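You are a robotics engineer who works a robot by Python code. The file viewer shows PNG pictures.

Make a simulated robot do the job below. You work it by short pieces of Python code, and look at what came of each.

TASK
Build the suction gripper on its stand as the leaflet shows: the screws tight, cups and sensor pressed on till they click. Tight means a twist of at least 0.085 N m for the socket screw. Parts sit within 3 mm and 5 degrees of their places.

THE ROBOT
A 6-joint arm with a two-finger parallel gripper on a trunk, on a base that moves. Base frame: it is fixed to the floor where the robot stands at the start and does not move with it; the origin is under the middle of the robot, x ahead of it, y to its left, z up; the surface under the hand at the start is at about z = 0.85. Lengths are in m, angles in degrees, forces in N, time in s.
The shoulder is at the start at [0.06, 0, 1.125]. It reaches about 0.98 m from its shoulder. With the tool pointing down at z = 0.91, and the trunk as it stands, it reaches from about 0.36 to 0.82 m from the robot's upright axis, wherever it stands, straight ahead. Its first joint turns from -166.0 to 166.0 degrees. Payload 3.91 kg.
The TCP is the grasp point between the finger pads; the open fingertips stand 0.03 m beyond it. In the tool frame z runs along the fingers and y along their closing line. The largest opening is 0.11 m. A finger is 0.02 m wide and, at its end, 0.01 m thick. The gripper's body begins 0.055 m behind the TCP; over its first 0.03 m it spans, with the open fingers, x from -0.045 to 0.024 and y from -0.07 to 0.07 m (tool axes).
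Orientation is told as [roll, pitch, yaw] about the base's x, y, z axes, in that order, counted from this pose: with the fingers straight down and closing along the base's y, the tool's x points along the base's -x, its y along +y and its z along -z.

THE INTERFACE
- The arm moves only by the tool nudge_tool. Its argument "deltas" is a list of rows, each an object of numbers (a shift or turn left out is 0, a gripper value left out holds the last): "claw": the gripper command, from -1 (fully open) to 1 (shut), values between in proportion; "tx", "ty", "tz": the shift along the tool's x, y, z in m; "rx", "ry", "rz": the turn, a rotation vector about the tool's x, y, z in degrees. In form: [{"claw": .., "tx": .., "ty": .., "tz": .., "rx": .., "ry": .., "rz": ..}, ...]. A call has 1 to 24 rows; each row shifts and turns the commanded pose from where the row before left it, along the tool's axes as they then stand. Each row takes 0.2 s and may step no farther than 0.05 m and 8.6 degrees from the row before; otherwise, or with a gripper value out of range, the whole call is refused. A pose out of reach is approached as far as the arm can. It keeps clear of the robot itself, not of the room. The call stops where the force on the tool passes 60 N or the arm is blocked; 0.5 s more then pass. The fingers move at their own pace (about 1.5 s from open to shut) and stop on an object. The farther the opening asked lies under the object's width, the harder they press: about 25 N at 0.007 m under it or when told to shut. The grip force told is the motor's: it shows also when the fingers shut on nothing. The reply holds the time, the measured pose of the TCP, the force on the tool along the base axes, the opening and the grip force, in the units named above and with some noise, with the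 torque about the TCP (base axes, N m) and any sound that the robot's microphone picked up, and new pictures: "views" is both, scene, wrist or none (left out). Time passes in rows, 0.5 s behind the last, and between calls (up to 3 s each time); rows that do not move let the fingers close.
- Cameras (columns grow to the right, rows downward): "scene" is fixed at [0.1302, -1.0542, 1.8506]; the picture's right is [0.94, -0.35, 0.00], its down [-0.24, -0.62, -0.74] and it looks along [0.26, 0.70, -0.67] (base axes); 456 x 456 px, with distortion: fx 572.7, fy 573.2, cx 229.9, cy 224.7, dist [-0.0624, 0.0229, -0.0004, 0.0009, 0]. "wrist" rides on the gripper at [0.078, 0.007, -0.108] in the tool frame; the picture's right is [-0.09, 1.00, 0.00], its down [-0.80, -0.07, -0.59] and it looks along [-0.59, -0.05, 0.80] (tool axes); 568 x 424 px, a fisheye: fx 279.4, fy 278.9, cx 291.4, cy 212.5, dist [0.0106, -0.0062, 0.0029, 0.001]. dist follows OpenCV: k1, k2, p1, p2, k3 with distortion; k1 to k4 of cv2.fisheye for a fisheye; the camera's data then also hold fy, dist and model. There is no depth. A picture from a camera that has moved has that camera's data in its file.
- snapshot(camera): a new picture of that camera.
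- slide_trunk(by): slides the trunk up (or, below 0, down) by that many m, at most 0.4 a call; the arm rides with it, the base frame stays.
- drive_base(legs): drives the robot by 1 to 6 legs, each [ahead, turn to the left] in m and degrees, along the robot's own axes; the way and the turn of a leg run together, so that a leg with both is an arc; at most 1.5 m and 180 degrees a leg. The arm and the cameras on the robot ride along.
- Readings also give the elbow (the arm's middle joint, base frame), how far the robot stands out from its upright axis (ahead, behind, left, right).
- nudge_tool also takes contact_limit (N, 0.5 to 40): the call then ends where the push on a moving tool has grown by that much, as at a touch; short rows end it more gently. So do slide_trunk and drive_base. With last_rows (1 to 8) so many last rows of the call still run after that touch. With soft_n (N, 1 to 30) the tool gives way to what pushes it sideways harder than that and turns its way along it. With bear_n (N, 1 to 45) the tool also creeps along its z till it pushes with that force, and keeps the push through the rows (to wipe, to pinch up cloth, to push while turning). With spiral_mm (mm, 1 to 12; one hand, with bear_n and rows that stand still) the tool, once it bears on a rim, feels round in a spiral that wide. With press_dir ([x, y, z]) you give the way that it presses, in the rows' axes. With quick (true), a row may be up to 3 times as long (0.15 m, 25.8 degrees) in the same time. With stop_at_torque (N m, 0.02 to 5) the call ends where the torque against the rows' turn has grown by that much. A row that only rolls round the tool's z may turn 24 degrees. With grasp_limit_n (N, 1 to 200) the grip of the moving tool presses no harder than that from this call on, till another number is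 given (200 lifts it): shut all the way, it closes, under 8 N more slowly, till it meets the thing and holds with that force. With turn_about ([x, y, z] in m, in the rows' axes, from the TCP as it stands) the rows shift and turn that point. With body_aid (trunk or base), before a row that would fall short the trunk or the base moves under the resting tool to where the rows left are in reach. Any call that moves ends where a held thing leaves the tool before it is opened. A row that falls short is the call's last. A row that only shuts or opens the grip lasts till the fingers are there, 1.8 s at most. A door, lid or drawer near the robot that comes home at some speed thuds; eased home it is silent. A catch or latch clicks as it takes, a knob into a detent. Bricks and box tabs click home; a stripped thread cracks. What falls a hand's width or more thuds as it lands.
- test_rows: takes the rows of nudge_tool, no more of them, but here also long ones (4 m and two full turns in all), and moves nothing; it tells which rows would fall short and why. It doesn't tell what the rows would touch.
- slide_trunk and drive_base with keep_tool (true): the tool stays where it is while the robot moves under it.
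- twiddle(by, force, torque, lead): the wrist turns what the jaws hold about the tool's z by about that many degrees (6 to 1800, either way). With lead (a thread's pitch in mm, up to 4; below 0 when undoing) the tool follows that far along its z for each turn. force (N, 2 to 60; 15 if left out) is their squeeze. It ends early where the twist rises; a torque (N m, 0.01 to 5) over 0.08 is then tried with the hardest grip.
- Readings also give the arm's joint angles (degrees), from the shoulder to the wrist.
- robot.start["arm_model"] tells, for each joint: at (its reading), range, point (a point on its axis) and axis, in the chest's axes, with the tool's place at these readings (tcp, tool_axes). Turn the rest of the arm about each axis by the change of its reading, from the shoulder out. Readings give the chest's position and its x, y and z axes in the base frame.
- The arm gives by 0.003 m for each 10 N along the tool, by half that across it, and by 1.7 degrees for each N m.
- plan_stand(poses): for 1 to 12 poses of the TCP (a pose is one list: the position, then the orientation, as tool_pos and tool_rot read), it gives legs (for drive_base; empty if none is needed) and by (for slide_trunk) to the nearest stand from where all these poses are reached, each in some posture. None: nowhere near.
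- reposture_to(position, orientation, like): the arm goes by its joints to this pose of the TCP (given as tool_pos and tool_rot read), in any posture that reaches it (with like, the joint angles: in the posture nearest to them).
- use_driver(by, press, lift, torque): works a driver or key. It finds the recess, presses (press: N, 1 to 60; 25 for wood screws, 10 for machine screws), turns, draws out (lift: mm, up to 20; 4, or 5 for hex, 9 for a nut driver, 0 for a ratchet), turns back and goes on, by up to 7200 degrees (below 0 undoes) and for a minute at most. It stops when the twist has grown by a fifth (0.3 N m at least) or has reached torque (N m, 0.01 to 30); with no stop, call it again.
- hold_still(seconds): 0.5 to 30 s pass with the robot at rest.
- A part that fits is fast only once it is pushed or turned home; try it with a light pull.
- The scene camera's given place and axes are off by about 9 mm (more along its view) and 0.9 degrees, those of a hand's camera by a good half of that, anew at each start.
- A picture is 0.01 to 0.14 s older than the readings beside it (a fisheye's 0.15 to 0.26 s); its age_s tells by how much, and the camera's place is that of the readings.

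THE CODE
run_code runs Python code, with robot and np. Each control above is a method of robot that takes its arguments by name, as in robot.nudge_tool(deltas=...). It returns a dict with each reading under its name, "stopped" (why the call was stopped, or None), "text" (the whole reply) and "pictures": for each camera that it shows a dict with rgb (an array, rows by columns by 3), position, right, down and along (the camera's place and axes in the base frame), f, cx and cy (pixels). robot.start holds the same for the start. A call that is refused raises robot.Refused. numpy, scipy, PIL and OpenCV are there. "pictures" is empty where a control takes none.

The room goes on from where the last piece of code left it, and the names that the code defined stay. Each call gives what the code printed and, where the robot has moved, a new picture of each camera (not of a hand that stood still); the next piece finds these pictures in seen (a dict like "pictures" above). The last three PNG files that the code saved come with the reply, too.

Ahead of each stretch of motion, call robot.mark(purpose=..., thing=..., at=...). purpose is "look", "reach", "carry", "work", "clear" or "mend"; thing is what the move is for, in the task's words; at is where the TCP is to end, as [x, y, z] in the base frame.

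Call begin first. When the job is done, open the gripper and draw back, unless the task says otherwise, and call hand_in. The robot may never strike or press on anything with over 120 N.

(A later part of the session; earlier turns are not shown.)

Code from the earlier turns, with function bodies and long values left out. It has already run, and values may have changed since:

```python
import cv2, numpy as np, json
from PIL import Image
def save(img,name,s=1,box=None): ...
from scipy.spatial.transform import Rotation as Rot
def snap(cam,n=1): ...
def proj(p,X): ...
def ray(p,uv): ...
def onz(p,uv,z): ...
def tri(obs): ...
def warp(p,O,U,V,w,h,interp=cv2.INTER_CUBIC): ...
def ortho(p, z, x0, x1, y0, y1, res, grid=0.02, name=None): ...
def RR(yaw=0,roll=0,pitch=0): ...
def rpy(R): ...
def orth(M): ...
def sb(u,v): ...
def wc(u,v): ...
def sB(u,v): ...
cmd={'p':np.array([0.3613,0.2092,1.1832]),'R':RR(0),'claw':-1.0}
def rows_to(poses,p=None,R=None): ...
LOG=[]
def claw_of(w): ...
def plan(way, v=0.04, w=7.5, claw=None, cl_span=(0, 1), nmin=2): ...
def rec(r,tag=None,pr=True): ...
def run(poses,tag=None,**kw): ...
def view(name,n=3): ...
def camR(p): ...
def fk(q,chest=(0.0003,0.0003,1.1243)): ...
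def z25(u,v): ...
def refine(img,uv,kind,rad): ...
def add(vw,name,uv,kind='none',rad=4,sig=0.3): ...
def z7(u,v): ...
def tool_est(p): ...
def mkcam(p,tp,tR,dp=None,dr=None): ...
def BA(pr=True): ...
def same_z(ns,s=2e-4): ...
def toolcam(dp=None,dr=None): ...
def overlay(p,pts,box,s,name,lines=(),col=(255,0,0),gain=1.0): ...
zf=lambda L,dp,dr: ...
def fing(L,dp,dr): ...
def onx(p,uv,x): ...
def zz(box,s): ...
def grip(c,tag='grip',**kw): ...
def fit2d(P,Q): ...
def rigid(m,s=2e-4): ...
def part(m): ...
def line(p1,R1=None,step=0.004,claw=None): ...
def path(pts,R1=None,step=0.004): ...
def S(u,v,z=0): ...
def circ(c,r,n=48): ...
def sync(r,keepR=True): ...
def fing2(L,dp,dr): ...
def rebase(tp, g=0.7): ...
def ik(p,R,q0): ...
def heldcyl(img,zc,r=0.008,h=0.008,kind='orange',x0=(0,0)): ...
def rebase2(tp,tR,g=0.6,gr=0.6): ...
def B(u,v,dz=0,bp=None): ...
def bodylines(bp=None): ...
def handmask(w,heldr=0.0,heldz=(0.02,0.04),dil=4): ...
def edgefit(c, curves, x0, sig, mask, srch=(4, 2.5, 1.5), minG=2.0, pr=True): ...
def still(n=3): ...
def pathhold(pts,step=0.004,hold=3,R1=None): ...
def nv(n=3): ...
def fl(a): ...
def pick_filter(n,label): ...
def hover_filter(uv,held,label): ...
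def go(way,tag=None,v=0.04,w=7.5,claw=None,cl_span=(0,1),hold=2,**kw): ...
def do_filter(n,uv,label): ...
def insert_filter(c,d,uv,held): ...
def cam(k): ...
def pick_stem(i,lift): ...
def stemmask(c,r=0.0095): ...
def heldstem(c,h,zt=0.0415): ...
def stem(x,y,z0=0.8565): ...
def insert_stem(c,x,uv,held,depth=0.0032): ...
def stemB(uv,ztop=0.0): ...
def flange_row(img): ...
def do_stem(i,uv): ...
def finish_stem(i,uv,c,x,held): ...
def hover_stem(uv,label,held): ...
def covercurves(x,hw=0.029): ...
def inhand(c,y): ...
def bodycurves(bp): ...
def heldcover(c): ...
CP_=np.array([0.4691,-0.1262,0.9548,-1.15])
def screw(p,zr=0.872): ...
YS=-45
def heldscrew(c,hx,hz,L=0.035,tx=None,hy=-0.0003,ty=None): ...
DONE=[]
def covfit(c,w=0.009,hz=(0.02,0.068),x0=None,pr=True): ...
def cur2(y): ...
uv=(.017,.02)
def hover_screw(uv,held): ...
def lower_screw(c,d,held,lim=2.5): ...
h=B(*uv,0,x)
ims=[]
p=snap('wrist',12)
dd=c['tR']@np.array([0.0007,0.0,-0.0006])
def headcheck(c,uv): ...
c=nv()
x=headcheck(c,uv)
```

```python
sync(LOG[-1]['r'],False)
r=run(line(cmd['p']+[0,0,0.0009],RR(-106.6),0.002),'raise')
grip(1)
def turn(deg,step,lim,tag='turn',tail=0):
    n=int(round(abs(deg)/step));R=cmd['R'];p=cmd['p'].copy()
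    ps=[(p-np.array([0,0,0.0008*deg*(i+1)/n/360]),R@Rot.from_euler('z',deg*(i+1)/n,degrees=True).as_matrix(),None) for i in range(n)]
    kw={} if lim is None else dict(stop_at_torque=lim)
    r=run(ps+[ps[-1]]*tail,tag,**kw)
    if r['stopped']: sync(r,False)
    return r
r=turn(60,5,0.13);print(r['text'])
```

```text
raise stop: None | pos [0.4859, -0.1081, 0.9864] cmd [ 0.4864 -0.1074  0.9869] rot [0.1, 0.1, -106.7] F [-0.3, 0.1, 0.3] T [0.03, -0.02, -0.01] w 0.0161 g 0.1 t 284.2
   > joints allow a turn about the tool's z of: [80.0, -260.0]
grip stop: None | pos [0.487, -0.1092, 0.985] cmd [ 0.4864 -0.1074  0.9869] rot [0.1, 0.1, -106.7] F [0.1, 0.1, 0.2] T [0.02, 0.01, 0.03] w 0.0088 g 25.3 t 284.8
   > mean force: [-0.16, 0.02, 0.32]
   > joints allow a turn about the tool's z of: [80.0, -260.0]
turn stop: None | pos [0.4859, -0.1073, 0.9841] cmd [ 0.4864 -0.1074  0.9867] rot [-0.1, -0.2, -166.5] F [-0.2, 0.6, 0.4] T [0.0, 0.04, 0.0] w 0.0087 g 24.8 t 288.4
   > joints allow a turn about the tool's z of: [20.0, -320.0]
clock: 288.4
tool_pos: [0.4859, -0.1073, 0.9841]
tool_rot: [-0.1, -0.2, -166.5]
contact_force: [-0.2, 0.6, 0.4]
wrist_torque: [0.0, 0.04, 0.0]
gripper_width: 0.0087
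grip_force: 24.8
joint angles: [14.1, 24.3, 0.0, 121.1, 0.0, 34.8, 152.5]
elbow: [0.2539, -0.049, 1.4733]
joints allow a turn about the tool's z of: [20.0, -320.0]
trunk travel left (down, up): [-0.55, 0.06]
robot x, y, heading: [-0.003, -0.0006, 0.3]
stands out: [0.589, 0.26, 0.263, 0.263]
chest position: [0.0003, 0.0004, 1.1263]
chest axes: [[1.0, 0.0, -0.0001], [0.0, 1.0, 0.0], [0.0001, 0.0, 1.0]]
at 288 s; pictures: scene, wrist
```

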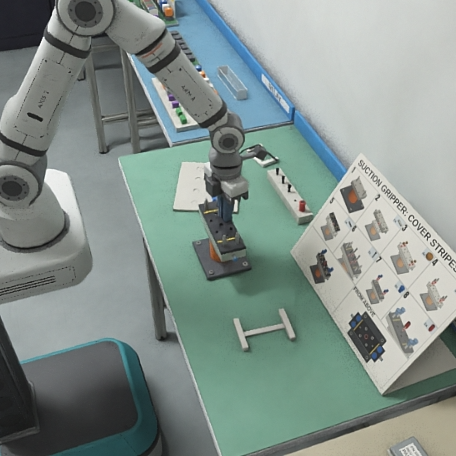

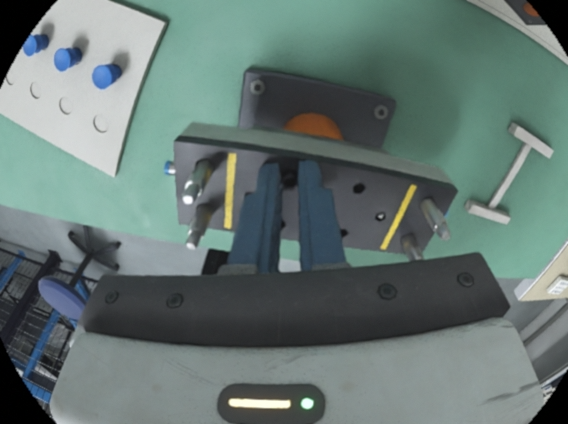

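```python
c=nv();print(c['tp'],fk(LOG[-1]['r']['joint angles'],(0.0004,0.0003,1.1263))[0]);c_before=c
r=run(pathhold([cmd['p']+[0,0,0.002]],0.001,3),'pull')
c=nv();print(c['tp'],fk(r['joint angles'],(0.0004,0.0003,1.1263))[0])
f=lambda q:cv2.resize(np.clip((q['rgb'][150:205,265:315].astype(float)-15)*3.5,0,255).astype(np.uint8),None,fx=11,fy=11,interpolation=cv2.INTER_CUBIC)
Image.fromarray(np.hstack([f(c_before),f(c)])).save('a.png')
```

```text
[ 0.4863 -0.1072  0.9862] [ 0.4867 -0.1068  0.9875]
pull stop: None | pos [0.486, -0.1073, 0.9841] cmd [ 0.4864 -0.1074  0.9887] rot [-0.1, -0.1, -166.6] F [1.2, 2.9, -2.0] T [0.07, -0.01, -0.02] w 0.0089 g 24.7 t 289.7
   > mean force: [0.77, 2.56, -3.34]
   > joints allow a turn about the tool's z of: [20.0, -320.0]
[ 0.4862 -0.1069  0.9861] [ 0.4865 -0.1073  0.9875]
at 290 s; pictures: scene, wrist, a.png
```

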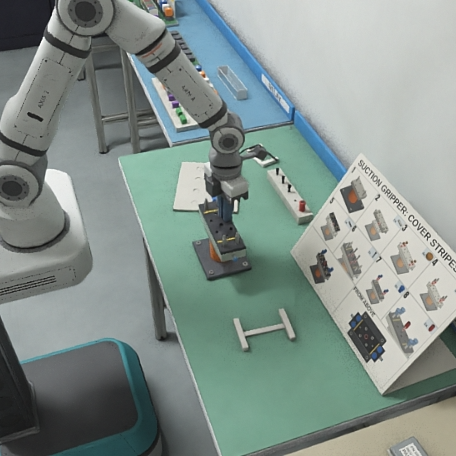

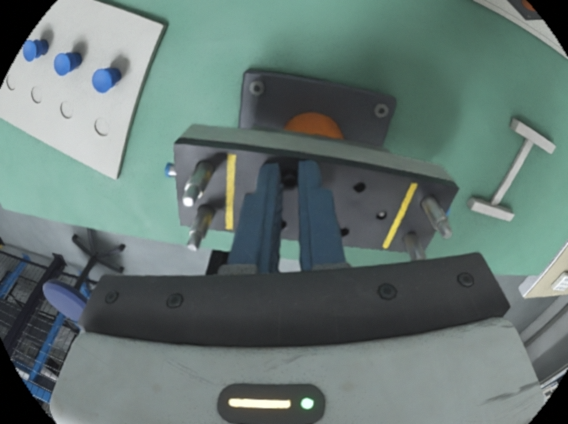

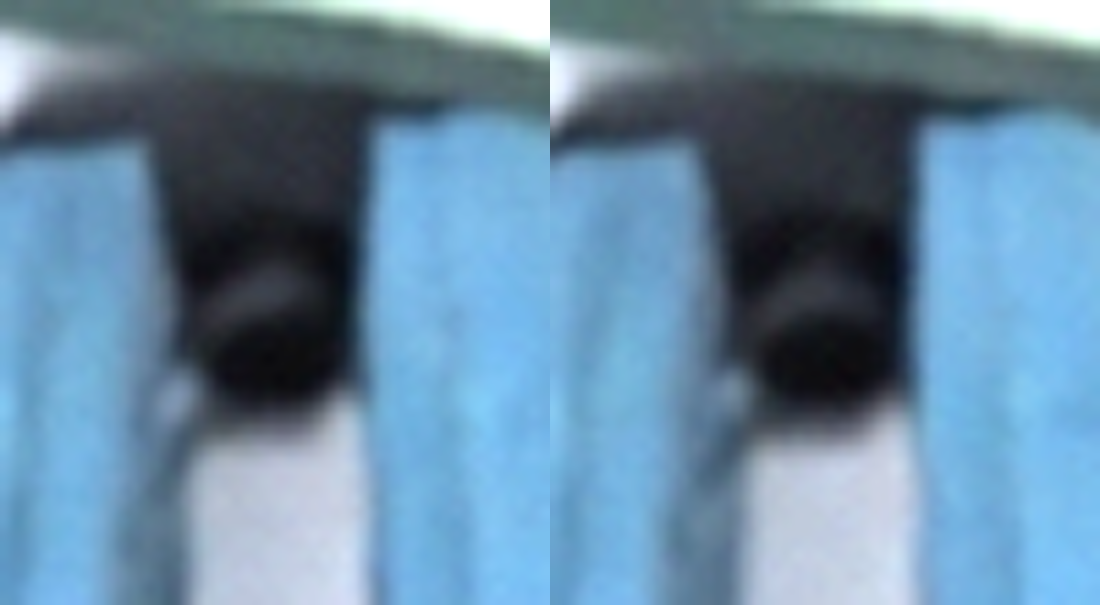

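```python
r=run(line(cmd['p']+[0,0,-0.0008],None,0.002),'ease')
r=rec(robot.twiddle(by=720,lead=0.6,force=20,torque=0.13),'twiddle')
c=nv();print(c['tp'],rpy(c['tR']));x=headcheck(c,uv)
```

```text
ease stop: None | pos [0.486, -0.1073, 0.9841] cmd [ 0.4864 -0.1074  0.9879] rot [-0.1, -0.1, -166.6] F [1.0, 3.1, -0.1] T [0.08, -0.04, -0.02] w 0.0089 g 25.2 t 290.0
   > joints allow a turn about the tool's z of: [20.0, -320.0]
twiddle stop: None | pos [0.4863, -0.1076, 0.9846] cmd [ 0.4864 -0.1074  0.9879] rot [-0.7, -0.6, -107.5] F [-0.1, 0.7, 0.3] T [-0.01, 0.0, 0.03] w 0.0159 g 0.1 t 346.7
   > mean force: [-0.26, -0.05, -0.48]
   > fingers rolled: 720.0
   > strokes: 7
[ 0.4865 -0.1069  0.9869] [  -0.7011   -0.5689 -107.4544]
edgefit n 46 rms px 0.27698139543211253 x [ 0.4684 -0.1255  0.9545 -1.2892] d [-0.0007  0.0007 -0.0003 -0.1392]
hole in tool [ 0.0011 -0.0005  0.0323]
at 347 s; pictures: scene, wrist, a.png
```

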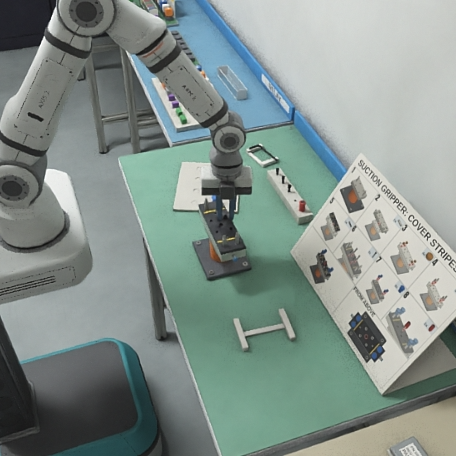

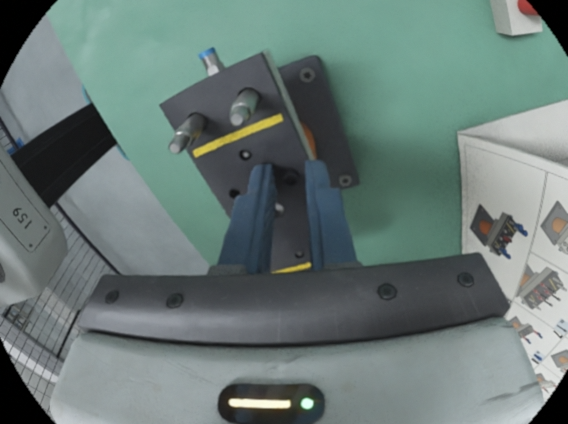

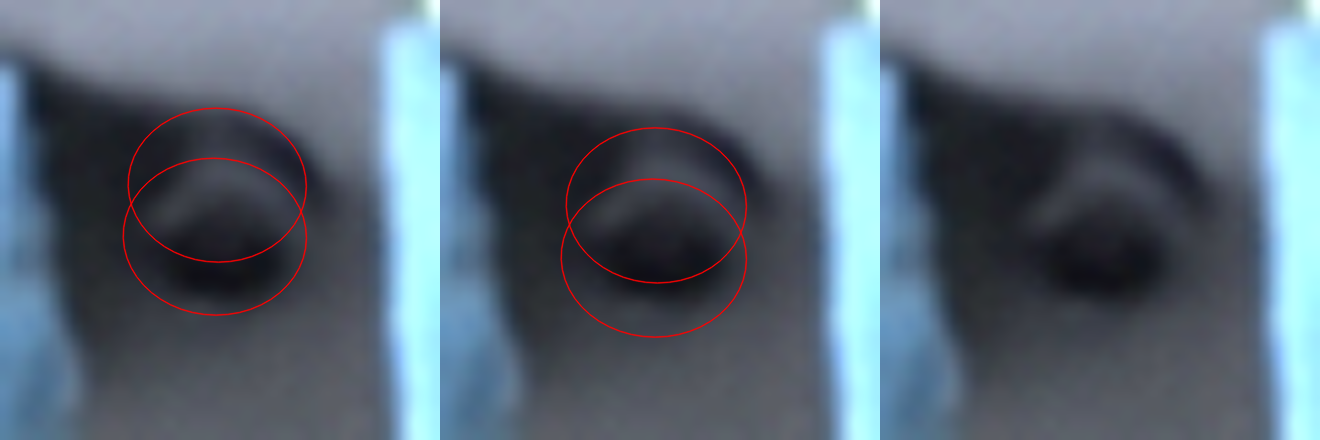

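```python
cmd['p'],cmd['R']=c['tp'].copy(),c['tR'].copy()
h=B(*uv,0,x);hh=c['tR'].T@(h-c['tp'])
tgt=np.array([0.6*h[0]+0.4*0.4862,0.6*h[1]+0.4*-0.1068,c['tp'][2]-(hh[2]-0.0316)]);print(tgt)
r=run(line(tgt,RR(-107),0.001),'level')
grip(1)
r=turn(36,2,0.05);print(r['text'])
```

```text
[ 0.486  -0.1063  0.9861]
level stop: None | pos [0.4852, -0.1061, 0.9862] cmd [ 0.486  -0.1063  0.9861] rot [-0.1, -0.1, -106.9] F [1.1, -0.5, 0.1] T [0.0, -0.01, 0.01] w 0.0159 g 0.1 t 347.3
   > joints allow a turn about the tool's z of: [80.0, -260.0]
grip stop: None | pos [0.4867, -0.1052, 0.9858] cmd [ 0.486  -0.1063  0.9861] rot [0.0, -0.1, -106.9] F [2.3, -0.7, 1.2] T [-0.02, -0.07, -0.01] w 0.0088 g 25.9 t 348.0
   > mean force: [0.79, -0.28, 0.49]
   > joints allow a turn about the tool's z of: [80.0, -260.0]
turn stop: stopped in row 3: the torque grew by the amount asked; the commanded pose is now the measured one | pos [0.4867, -0.1051, 0.9858] cmd [ 0.486  -0.1063  0.9861] rot [0.1, -0.1, -109.7] F [-0.6, 0.1, 1.7] T [-0.02, -0.01, -0.06] w 0.0087 g 24.9 t 349.0
   > joints allow a turn about the tool's z of: [70.0, -260.0]
   > stopped in row 3: the torque grew by the amount asked; the commanded pose is now the measured one
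clock: 349.0
tool_pos: [0.4867, -0.1051, 0.9858]
tool_rot: [0.1, -0.1, -109.7]
contact_force: [-0.6, 0.1, 1.7]
wrist_torque: [-0.02, -0.01, -0.06]
gripper_width: 0.0087
grip_force: 24.9
joint angles: [13.9, 24.3, 0.0, 121.3, -0.3, 34.3, 96.0]
elbow: [0.252, -0.0497, 1.4763]
joints allow a turn about the tool's z of: [70.0, -260.0]
trunk travel left (down, up): [-0.55, 0.06]
robot x, y, heading: [-0.003, -0.0006, 0.3]
stands out: [0.547, 0.26, 0.263, 0.263]
chest position: [0.0003, 0.0003, 1.1262]
chest axes: [[1.0, 0.0, -0.0001], [0.0, 1.0, 0.0], [0.0001, 0.0, 1.0]]
stopped in row 3: the torque grew by the amount asked; the commanded pose is now the measured one
at 349 s; pictures: scene, wrist
```

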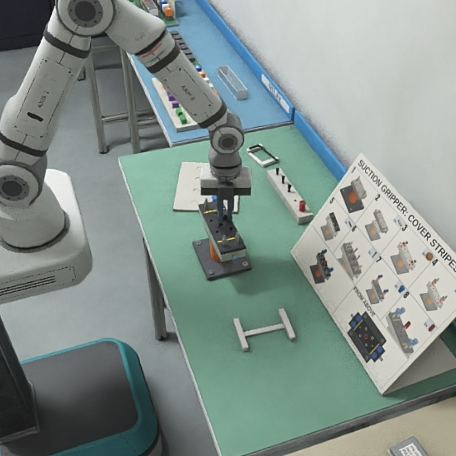

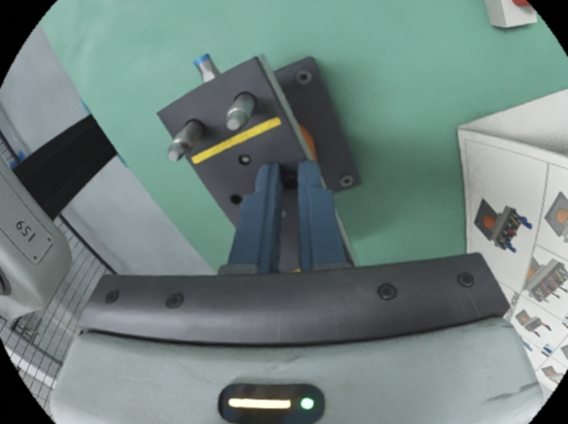

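```python
r=turn(24,2,0.10)
r2=rec(robot.hold_still(seconds=0.5),'hold')
```

```text
turn stop: None | pos [0.487, -0.1051, 0.986] cmd [ 0.4869 -0.1056  0.9862] rot [0.3, 0.3, -133.2] F [2.8, -0.9, 0.4] T [-0.04, 0.0, 0.08] w 0.0083 g 25.7 t 353.2
   > joints allow a turn about the tool's z of: [50.0, -290.0]
hold stop: None | pos [0.487, -0.1051, 0.986] cmd [ 0.4869 -0.1056  0.9862] rot [0.5, 0.2, -133.3] F [3.3, -1.9, 0.3] T [-0.03, -0.04, 0.04] w 0.0083 g 24.8 t 353.7
   > mean force: [2.97, -1.03, 0.89]
at 354 s; pictures: scene, wrist
```

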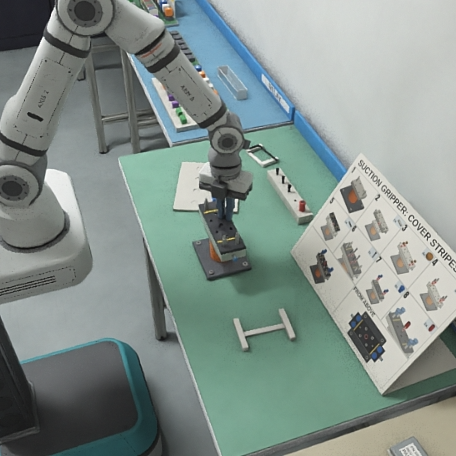

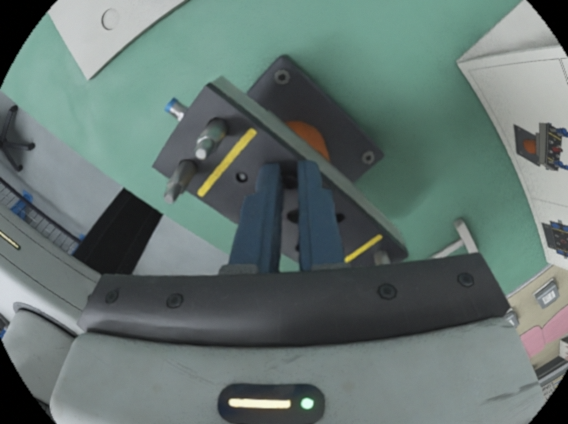

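```python
def tq(n=6):
    a=[robot.hold_still(seconds=0.5) for i in range(n)];t=np.array([q['wrist_torque'] for q in a]);print('Tz',t[:,2],'mean',t.mean(0),'F',np.mean([q['mean force'] for q in a],0),'w',a[-1]['gripper_width']);return t[:,2].mean()
tq(6)
r=turn(30,5,None)
tq(6)
```

```text
Tz [ 0.06  0.02  0.03 -0.02  0.    0.05] mean [-0.005  -0.06    0.0233] F [ 2.55   -1.08    0.6117] w 0.0083
turn stop: None | pos [0.487, -0.1054, 0.9859] cmd [ 0.4869 -0.1056  0.9861] rot [0.4, 0.0, -163.4] F [-0.7, -2.9, 0.4] T [-0.06, 0.02, 0.07] w 0.0091 g 25.1 t 358.2
   > joints allow a turn about the tool's z of: [20.0, -320.0]
Tz [ 0.06  0.01 -0.02  0.01 -0.01  0.02] mean [-0.0583  0.04    0.0117] F [-0.585  -3.07    0.5417] w 0.009
at 361 s; pictures: scene, wrist
```

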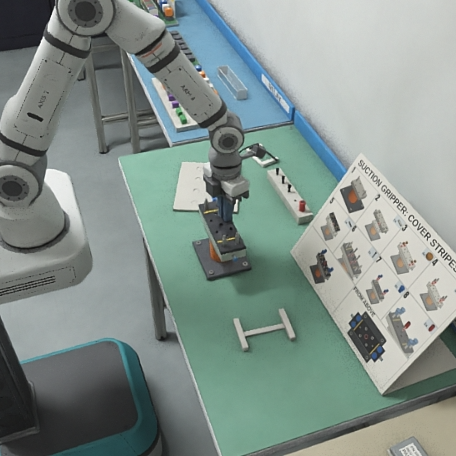

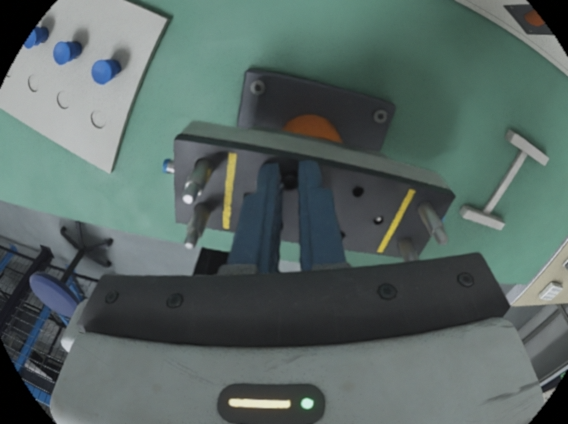

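```python
DONE.append((.017,.02))
robot.mark(purpose='clear',thing='screw 1, finger tight',at=fl(cmd['p']+[0,0,0.03]))
grip(claw_of(0.02),'open')
SP={'s2':np.array([0.7169,0.0195]),'s1':np.array([0.7173,0.0598]),'s0':np.array([0.7175,0.0997])};SZ=0.8943
def pick_screw(n,label,yaw=YS):
    r=LOG[-1]['r'];sync(r,False);p0=cmd['p'].copy();y0=rpy(cmd['R'])[2];s=SP[n]
    g=np.array([s[0],s[1],SZ+0.0264])
    robot.mark(purpose='reach',thing=label+' (leaflet step 6)',at=fl(g))
    go([(np.array([p0[0],p0[1],1.018]),RR(y0+0.12*(yaw-y0))),((0.61,0.5*(p0[1]+s[1]),1.015),RR(y0+0.7*(yaw-y0))),((s[0]-0.005,s[1]-0.002,0.965),RR(yaw)),((s[0],s[1],0.936),RR(yaw))],'screw hover',v=0.036,claw=claw_of(0.02))
    c=nv();print(c['tp'],rpy(c['tR']));rebase2(c['tp'],c['tR'],0.6,0.7)
    go([(g,RR(yaw))],'down',v=0.010,hold=1)
    r=LOG[-1]['r'];e=tool_est(view('tmp',1))[0]-g;print('err',e)
    if np.abs(e).max()>0.002: print('CHECK');return None
    grip(1);c=nv();print(c['tp'],rpy(c['tR']))
    overlay(c,[],(240,40,440,215),6,'b.png',sum([screw(np.r_[q,SZ]) for q in SP.values()],[]),gain=1.5);
    return c
def lift_screw(uv,label):
    robot.mark(purpose='carry',thing=label+' into its hole in the cover',at=fl(B(*uv,0.064,CP_)))
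    p0=cmd['p'].copy();R=cmd['R'];t=B(*uv,0,CP_)
    go([(p0+[0,0,0.012],R),(p0+[0,0,0.035],R),((0.69,0.85*p0[1]+0.15*t[1],1.0),R),((0.61,0.4*p0[1]+0.6*t[1],1.035),RR(YS))],'lift',v=0.025,hold=0)
    c=nv()
    a1=overlay(c,[],(265,125,315,200),12,None,heldscrew(c,0,0.0264,hy=-0.0005,ty=-0.0007));a2=overlay(c,[],(265,125,315,200),12,None,[],gain=1.5);Image.fromarray(np.hstack([a1,a2])).save('a.png')
    return c
c=pick_screw('s2','screw 2');uv=(-.017,-.02)
if c is not None and 0.0078<LOG[-1]['r']['gripper_width']<0.0096: c=lift_screw(uv,'screw 2')
```

```text
open stop: None | pos [0.4872, -0.1054, 0.9859] cmd [ 0.4869 -0.1056  0.9861] rot [0.4, 0.0, -163.6] F [-0.6, 0.5, 1.2] T [0.03, 0.0, 0.0] w 0.0196 g 0.0 t 361.8
   > mean force: [0.0, -1.23, 0.52]
   > joints allow a turn about the tool's z of: [20.0, -320.0]
screw hover stop: None | pos [0.7162, 0.0199, 0.9353] cmd [0.7169 0.0195 0.936 ] rot [0.0, 0.2, -45.1] F [0.0, 0.2, -0.2] T [-0.01, -0.02, 0.04] w 0.0196 g 0.1 t 366.1
   > mean force: [0.34, 0.12, -0.34]
   > joints allow a turn about the tool's z of: [120.0, -220.0]
[0.7168 0.0198 0.9358] [ -0.0665   0.1892 -45.0276]
down stop: None | pos [0.7177, 0.0189, 0.9195] cmd [0.7169 0.0195 0.9207] rot [0.0, 0.2, -45.1] F [1.0, -0.7, -0.9] T [-0.01, 0.03, 0.05] w 0.0196 g 0.1 t 367.2
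   > joints allow a turn about the tool's z of: [120.0, -220.0]
err [ 0.0003 -0.0009 -0.0005]
grip stop: None | pos [0.7161, 0.019, 0.9185] cmd [0.7169 0.0195 0.9207] rot [0.0, -0.3, -45.1] F [-0.2, 0.2, 1.0] T [0.0, 0.0, 0.0] w 0.0088 g 24.7 t 368.1
   > mean force: [-0.25, -0.19, 0.28]
   > joints allow a turn about the tool's z of: [120.0, -220.0]
[0.7163 0.0198 0.9207] [  0.0292  -0.2388 -44.996 ]
lift stop: None | pos [0.6084, -0.0793, 1.0335] cmd [ 0.61   -0.0797  1.035 ] rot [0.1, 0.2, -45.0] F [-0.8, -0.4, 0.3] T [0.01, -0.02, 0.01] w 0.0088 g 25.4 t 370.6
   > joints allow a turn about the tool's z of: [130.0, -210.0]
at 371 s; pictures: scene, wrist, b.png, a.png
```

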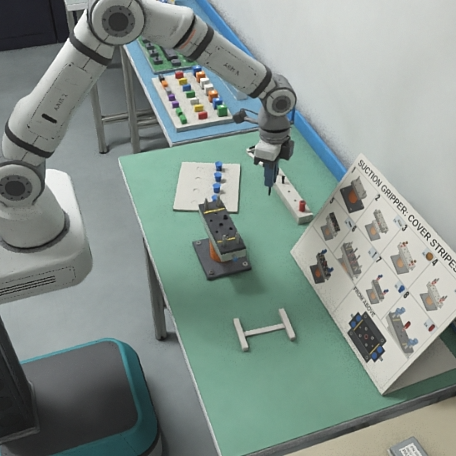

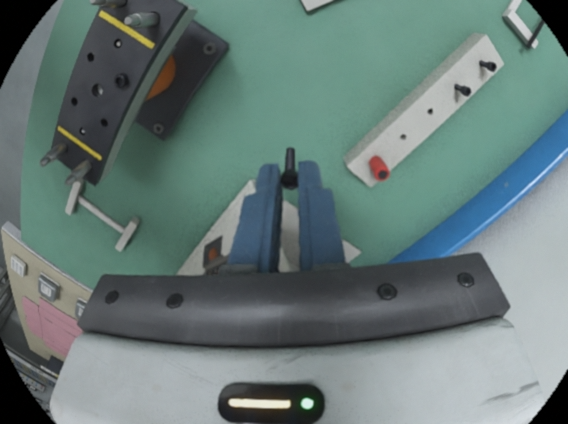

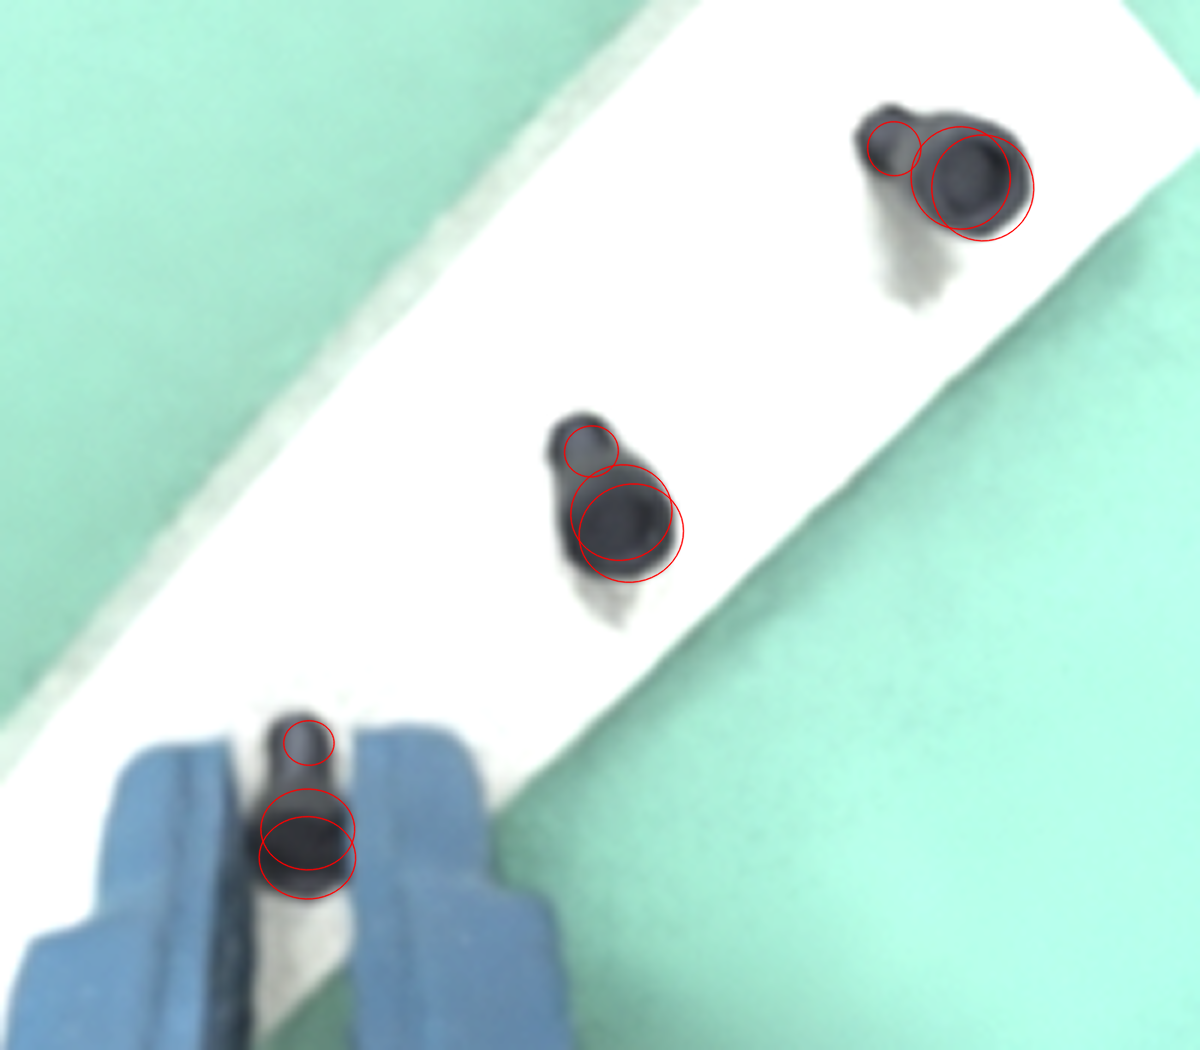

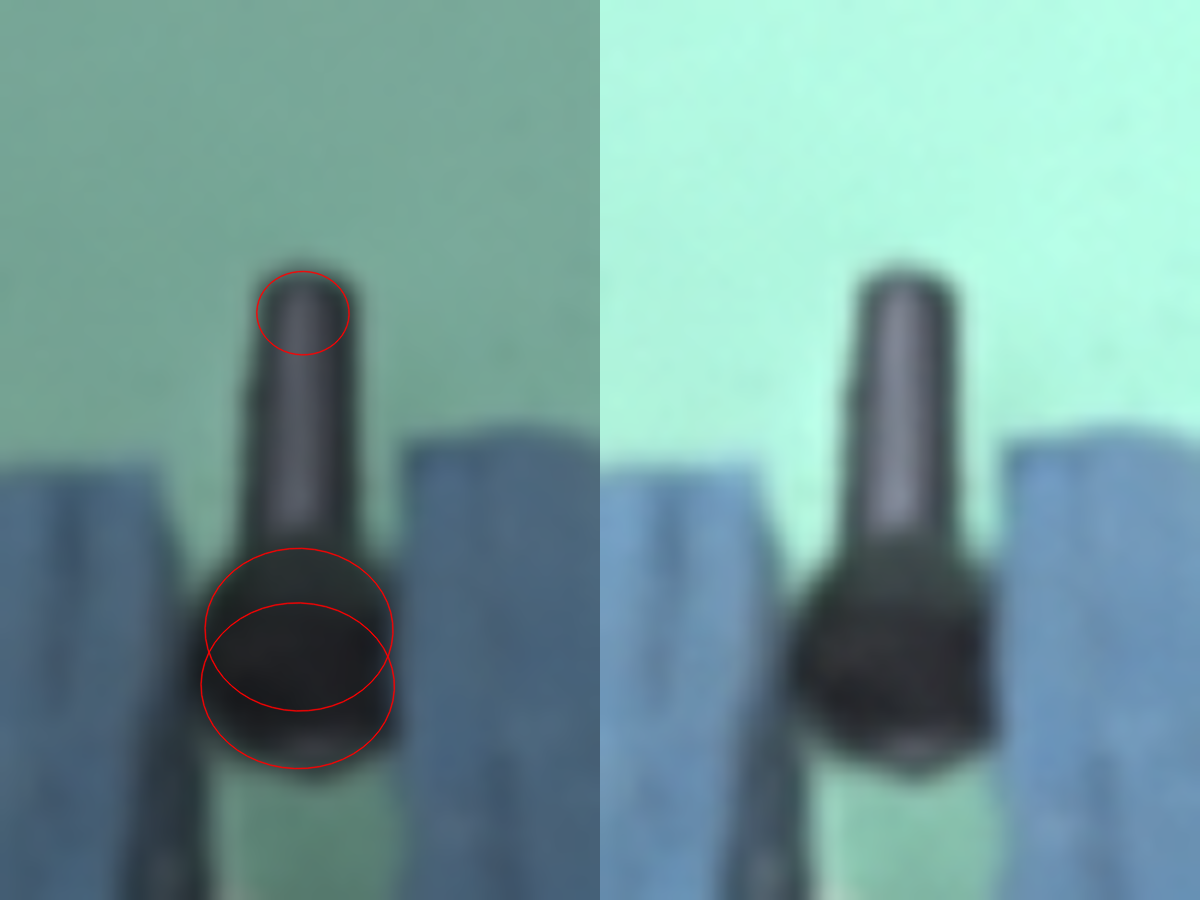

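```python
held=np.array([0.0001,-0.0005,0.0664]);CP_=np.array([0.4690,-0.1262,0.9551,-1.1])
c,x,d=hover_screw(uv,held)
```

```text
hover stop: None | pos [0.4509, -0.146, 1.0231] cmd [ 0.452  -0.1456  1.025 ] rot [0.0, 0.2, -45.0] F [0.4, -0.4, 0.6] T [0.02, 0.02, -0.03] w 0.0088 g 25.0 t 372.9
   > mean force: [-0.08, -0.15, -0.02]
   > joints allow a turn about the tool's z of: [140.0, -190.0]
[ 0.4509 -0.1449  1.0244] [  0.0322   0.1772 -45.0218]
edgefit n 67 rms px 0.39051291432584745 x [ 0.4687 -0.1258  0.9554 -1.0361] d [-0.0003  0.0004  0.0003  0.0639]
d [ 0.001  -0.0005 -0.0026]
at 373 s; pictures: scene, wrist, a.png
```

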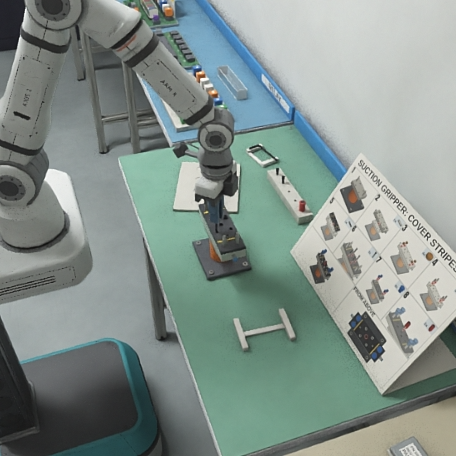

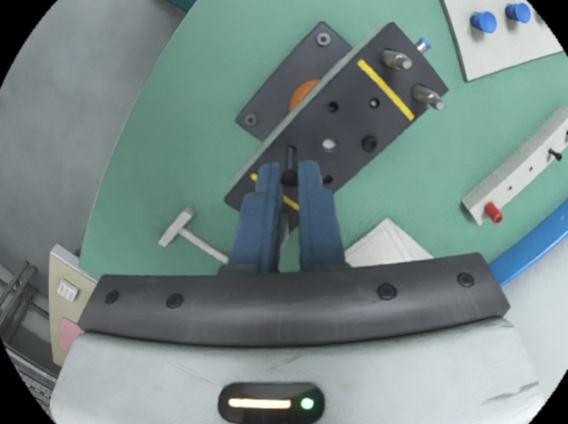

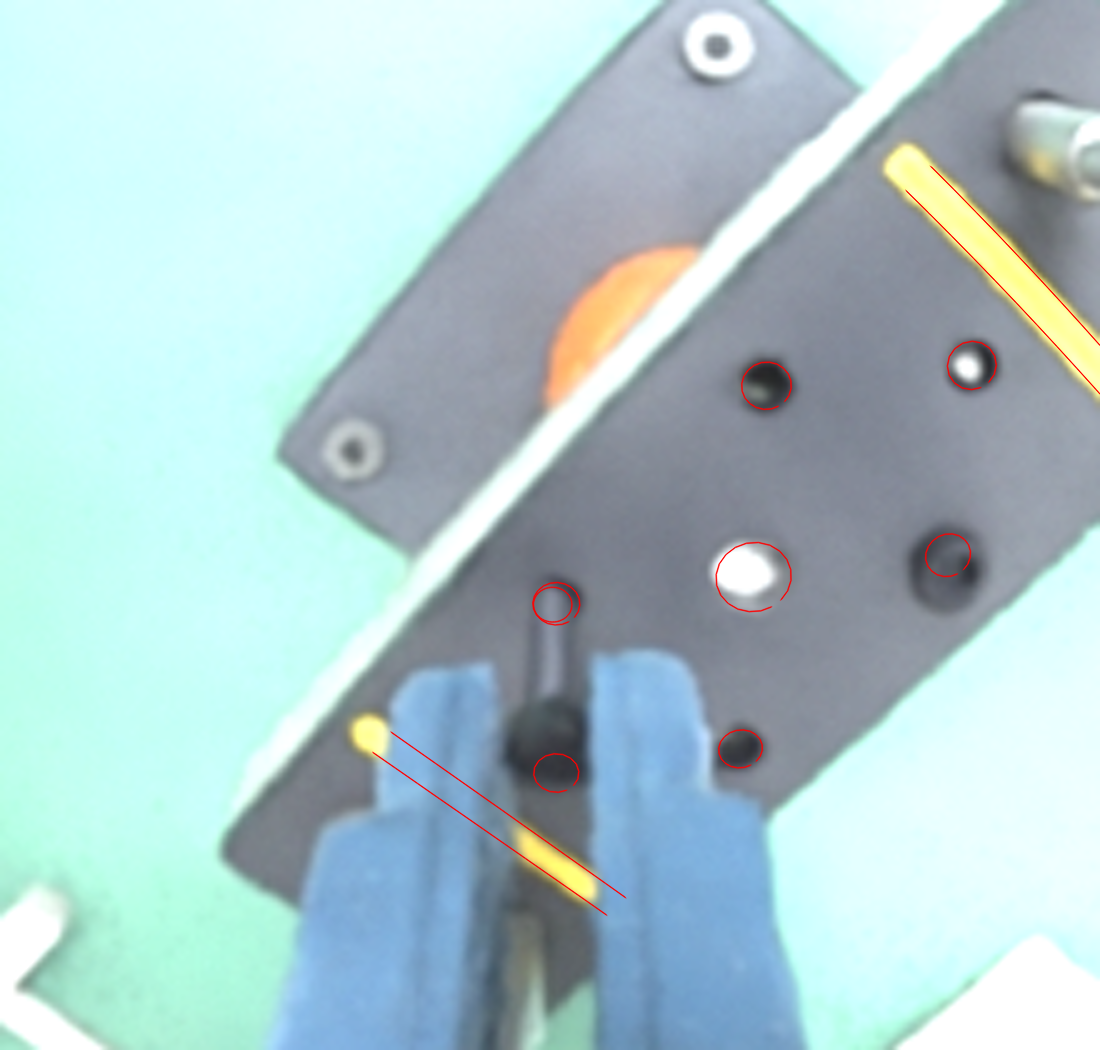

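```python
d[1]-=0.0002
c,x=lower_screw(c,d,held);print(B(*uv,0,x)-(c['tp']+c['tR']@held))
```

```text
lower stop: stopped in row 17: the force on the tool changed by as much as was asked; the commanded pose now lies on the row's line, as far along as the tool got | pos [0.4527, -0.1461, 0.9893] cmd [ 0.4527 -0.1461  0.9892] rot [0.0, 0.2, -45.0] F [0.5, -0.6, 0.6] T [0.02, -0.02, 0.01] w 0.0088 g 25.3 t 377.0
   > joints allow a turn about the tool's z of: [150.0, -190.0]
   > stopped in row 17: the force on the tool changed by as much as was asked; the commanded pose now lies on the row's line, as far along as the tool got
[ 0.4523 -0.1466  0.9906] tip depth 0.03058293513613919
edgefit n 78 rms px 0.4728085133366672 x [ 0.4688 -0.126   0.9556 -1.098 ] d [-0.0002  0.0002  0.0005  0.002 ]
[-0.0004  0.0011  0.0314]
at 377 s; pictures: scene, wrist, a.png
```

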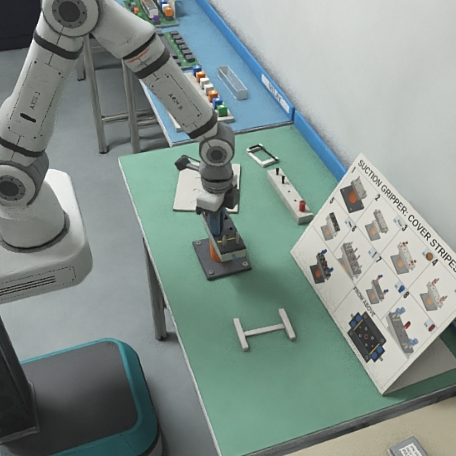

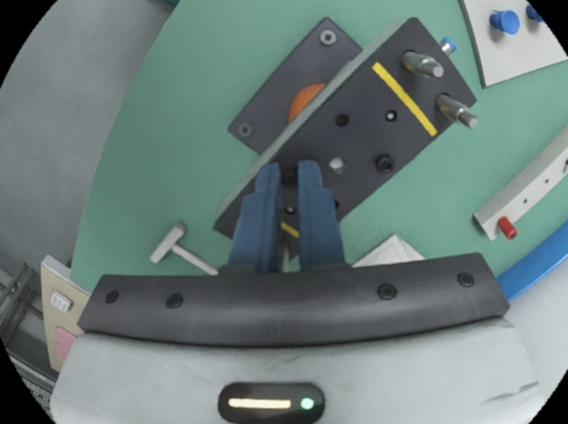

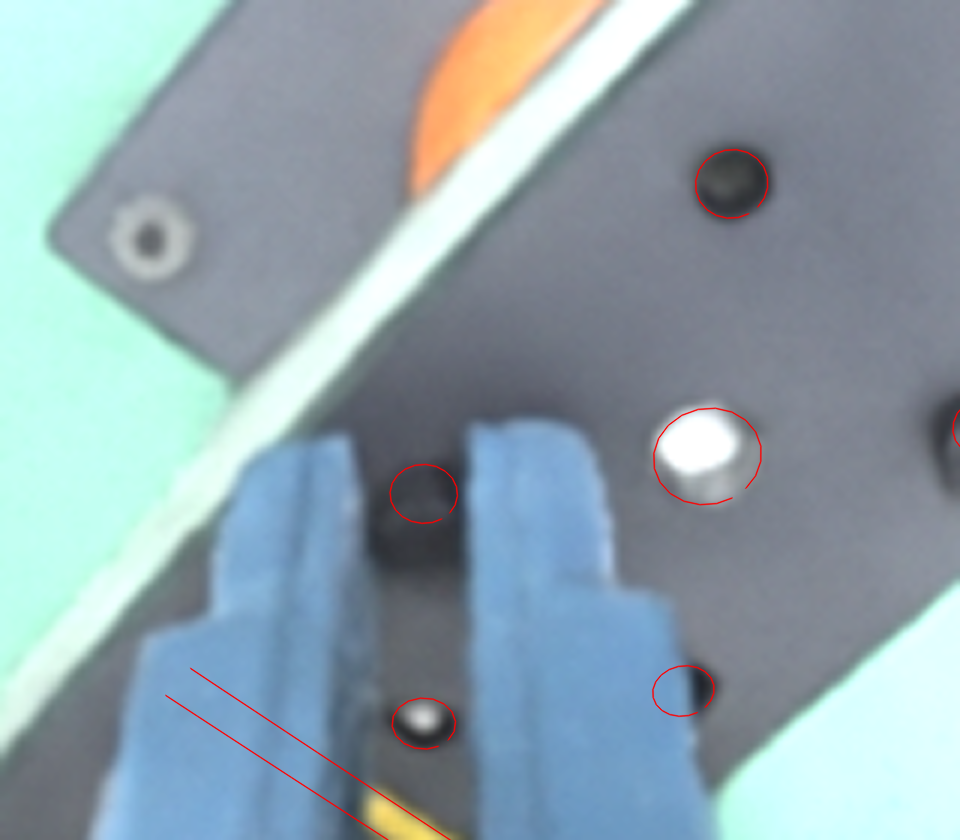

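```python
robot.mark(purpose='work',thing='screw 2: turn it in',at=fl(cmd['p']+[0,0,-0.004]))
r=rec(robot.twiddle(by=1800,lead=0.65,force=25,torque=0.06),'twiddle')
c=nv();print(c['tp'],rpy(c['tR']));x=headcheck(c,uv)
```

```text
twiddle stop: None | pos [0.4517, -0.1464, 0.9875] cmd [ 0.4527 -0.1461  0.9906] rot [-0.1, 0.1, -175.9] F [0.9, 0.6, -0.7] T [-0.01, 0.0, 0.0] w 0.0167 g 0.0 t 442.0
   > mean force: [-0.23, 0.12, -0.48]
   > fingers rolled: 1210.0
   > strokes: 8
[ 0.4523 -0.1459  0.9888] [  -0.0976    0.1323 -175.8086]
edgefit n 126 rms px 0.43249788189572236 x [ 0.4696 -0.1258  0.9556 -1.0408] d [0.0006 0.0004 0.0005 0.0592]
hole in tool [-0.0002 -0.0003  0.0332]
at 442 s; pictures: scene, wrist, a.png
```

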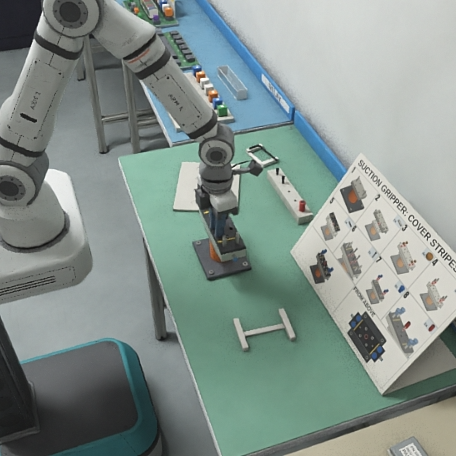

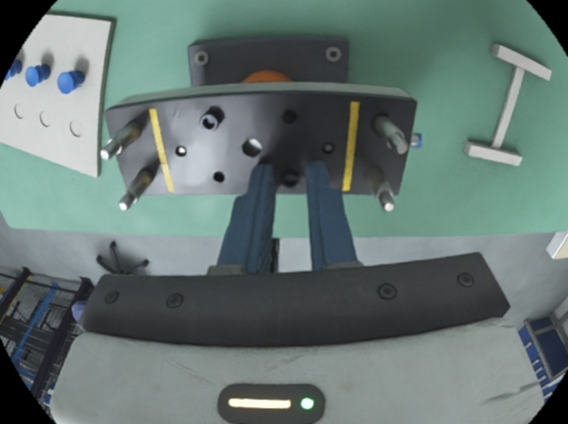

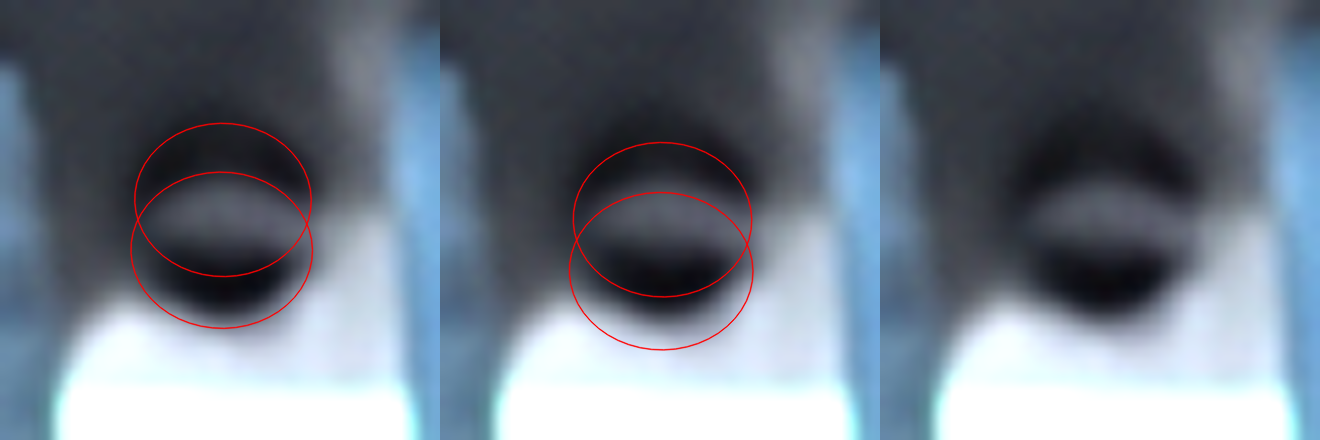

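```python
r=rec(robot.twiddle(by=1200,lead=0.5,force=25,torque=0.06),'twiddle');print(r['text'])
c=nv();print(c['tp'],rpy(c['tR']));x=headcheck(c,uv)
```

```text
twiddle stop: the twist at the wrist rose to the torque asked for | pos [0.4517, -0.1462, 0.9873] cmd [ 0.4527 -0.1461  0.9906] rot [0.0, 0.2, -10.2] F [0.0, -0.3, 0.1] T [0.01, -0.01, -0.02] w 0.0148 g 0.0 t 472.2
   > mean force: [-0.16, 0.08, 0.09]
   > fingers rolled: 250.0
   > strokes: 4
   > stopped: the twist at the wrist rose to the torque asked for
clock: 472.2
tool_pos: [0.4517, -0.1462, 0.9873]
tool_rot: [0.0, 0.2, -10.2]
contact_force: [0.0, -0.3, 0.1]
mean force: [-0.16, 0.08, 0.09]
wrist_torque: [0.01, -0.01, -0.02]
gripper_width: 0.0148
grip_force: 0.0
joint angles: [20.5, 22.0, 0.0, 124.9, 0.0, 33.3, -10.3]
elbow: [0.2318, -0.0648, 1.4837]
trunk travel left (down, up): [-0.55, 0.06]
robot x, y, heading: [-0.003, -0.0006, 0.3]
stands out: [0.51, 0.26, 0.263, 0.263]
chest position: [0.0003, 0.0003, 1.1262]
chest axes: [[1.0, 0.0, -0.0001], [0.0, 1.0, 0.0], [0.0001, 0.0, 1.0]]
fingers rolled: 250.0
strokes: 4
stopped: the twist at the wrist rose to the torque asked for
[ 0.4516 -0.1463  0.9881] [  0.0469   0.2246 -10.2163]
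edgefit n 67 rms px 0.4868392038024152 x [ 0.4681 -0.1266  0.9558 -1.5422] d [-0.0009 -0.0004  0.0007 -0.4422]
hole in tool [ 0.0009 -0.      0.0323]
at 472 s; pictures: scene, wrist, a.png
```

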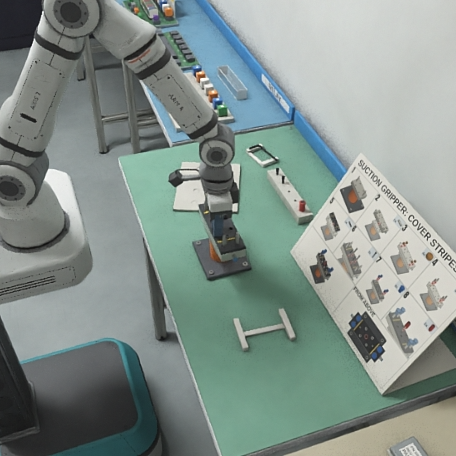

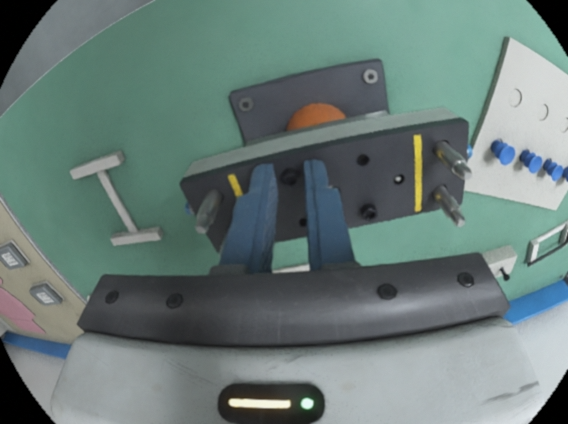

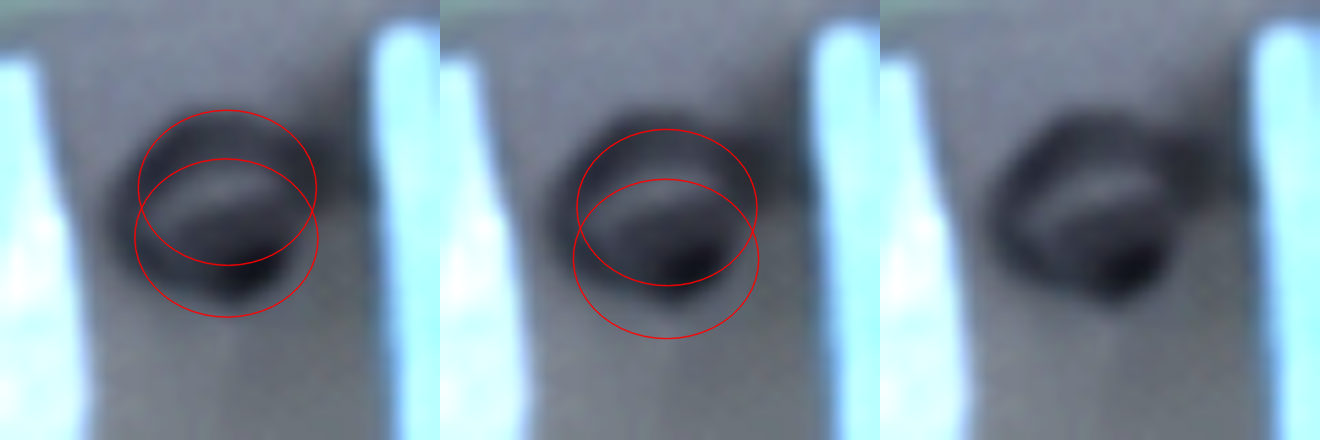

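```python
robot.mark(purpose='work',thing='screw 2: tighten it',at=fl(c['tp']))
r=rec(robot.twiddle(by=120,lead=0.8,force=60,torque=0.10),'twiddle')
```

```text
twiddle stop: the twist at the wrist rose to the torque asked for | pos [0.4507, -0.1453, 0.9871] cmd [ 0.4527 -0.1461  0.9906] rot [0.0, 0.3, -15.1] F [-0.1, -0.5, 0.1] T [-0.02, 0.05, 0.0] w 0.0148 g 0.0 t 482.8
   > mean force: [-0.12, 0.06, 0.21]
   > fingers rolled: 2.0
   > strokes: 2
   > stopped: the twist at the wrist rose to the torque asked for
at 483 s; pictures: scene, wrist
```

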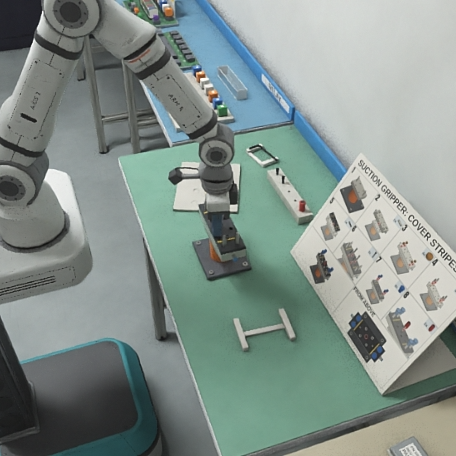

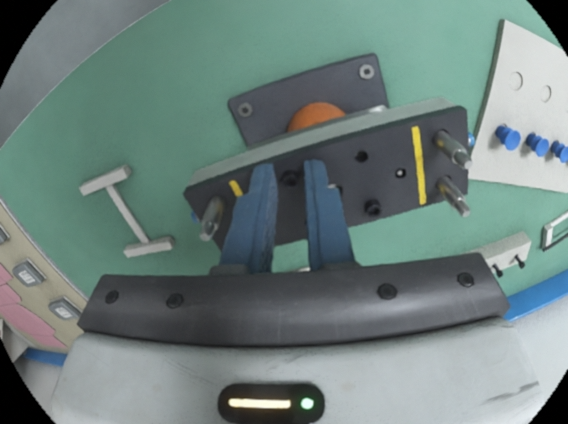

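```python
r=rec(robot.twiddle(by=90,lead=0.8,force=60,torque=0.14),'twiddle')
```

```text
twiddle stop: None | pos [0.4524, -0.1465, 0.9882] cmd [ 0.4527 -0.1461  0.9906] rot [-0.2, 0.2, -107.1] F [-0.3, -0.3, -0.3] T [0.04, -0.02, 0.0] w 0.0147 g 0.1 t 497.3
   > mean force: [0.03, -0.24, -0.04]
   > fingers rolled: 90.0
   > strokes: 3
at 497 s; pictures: scene, wrist
```

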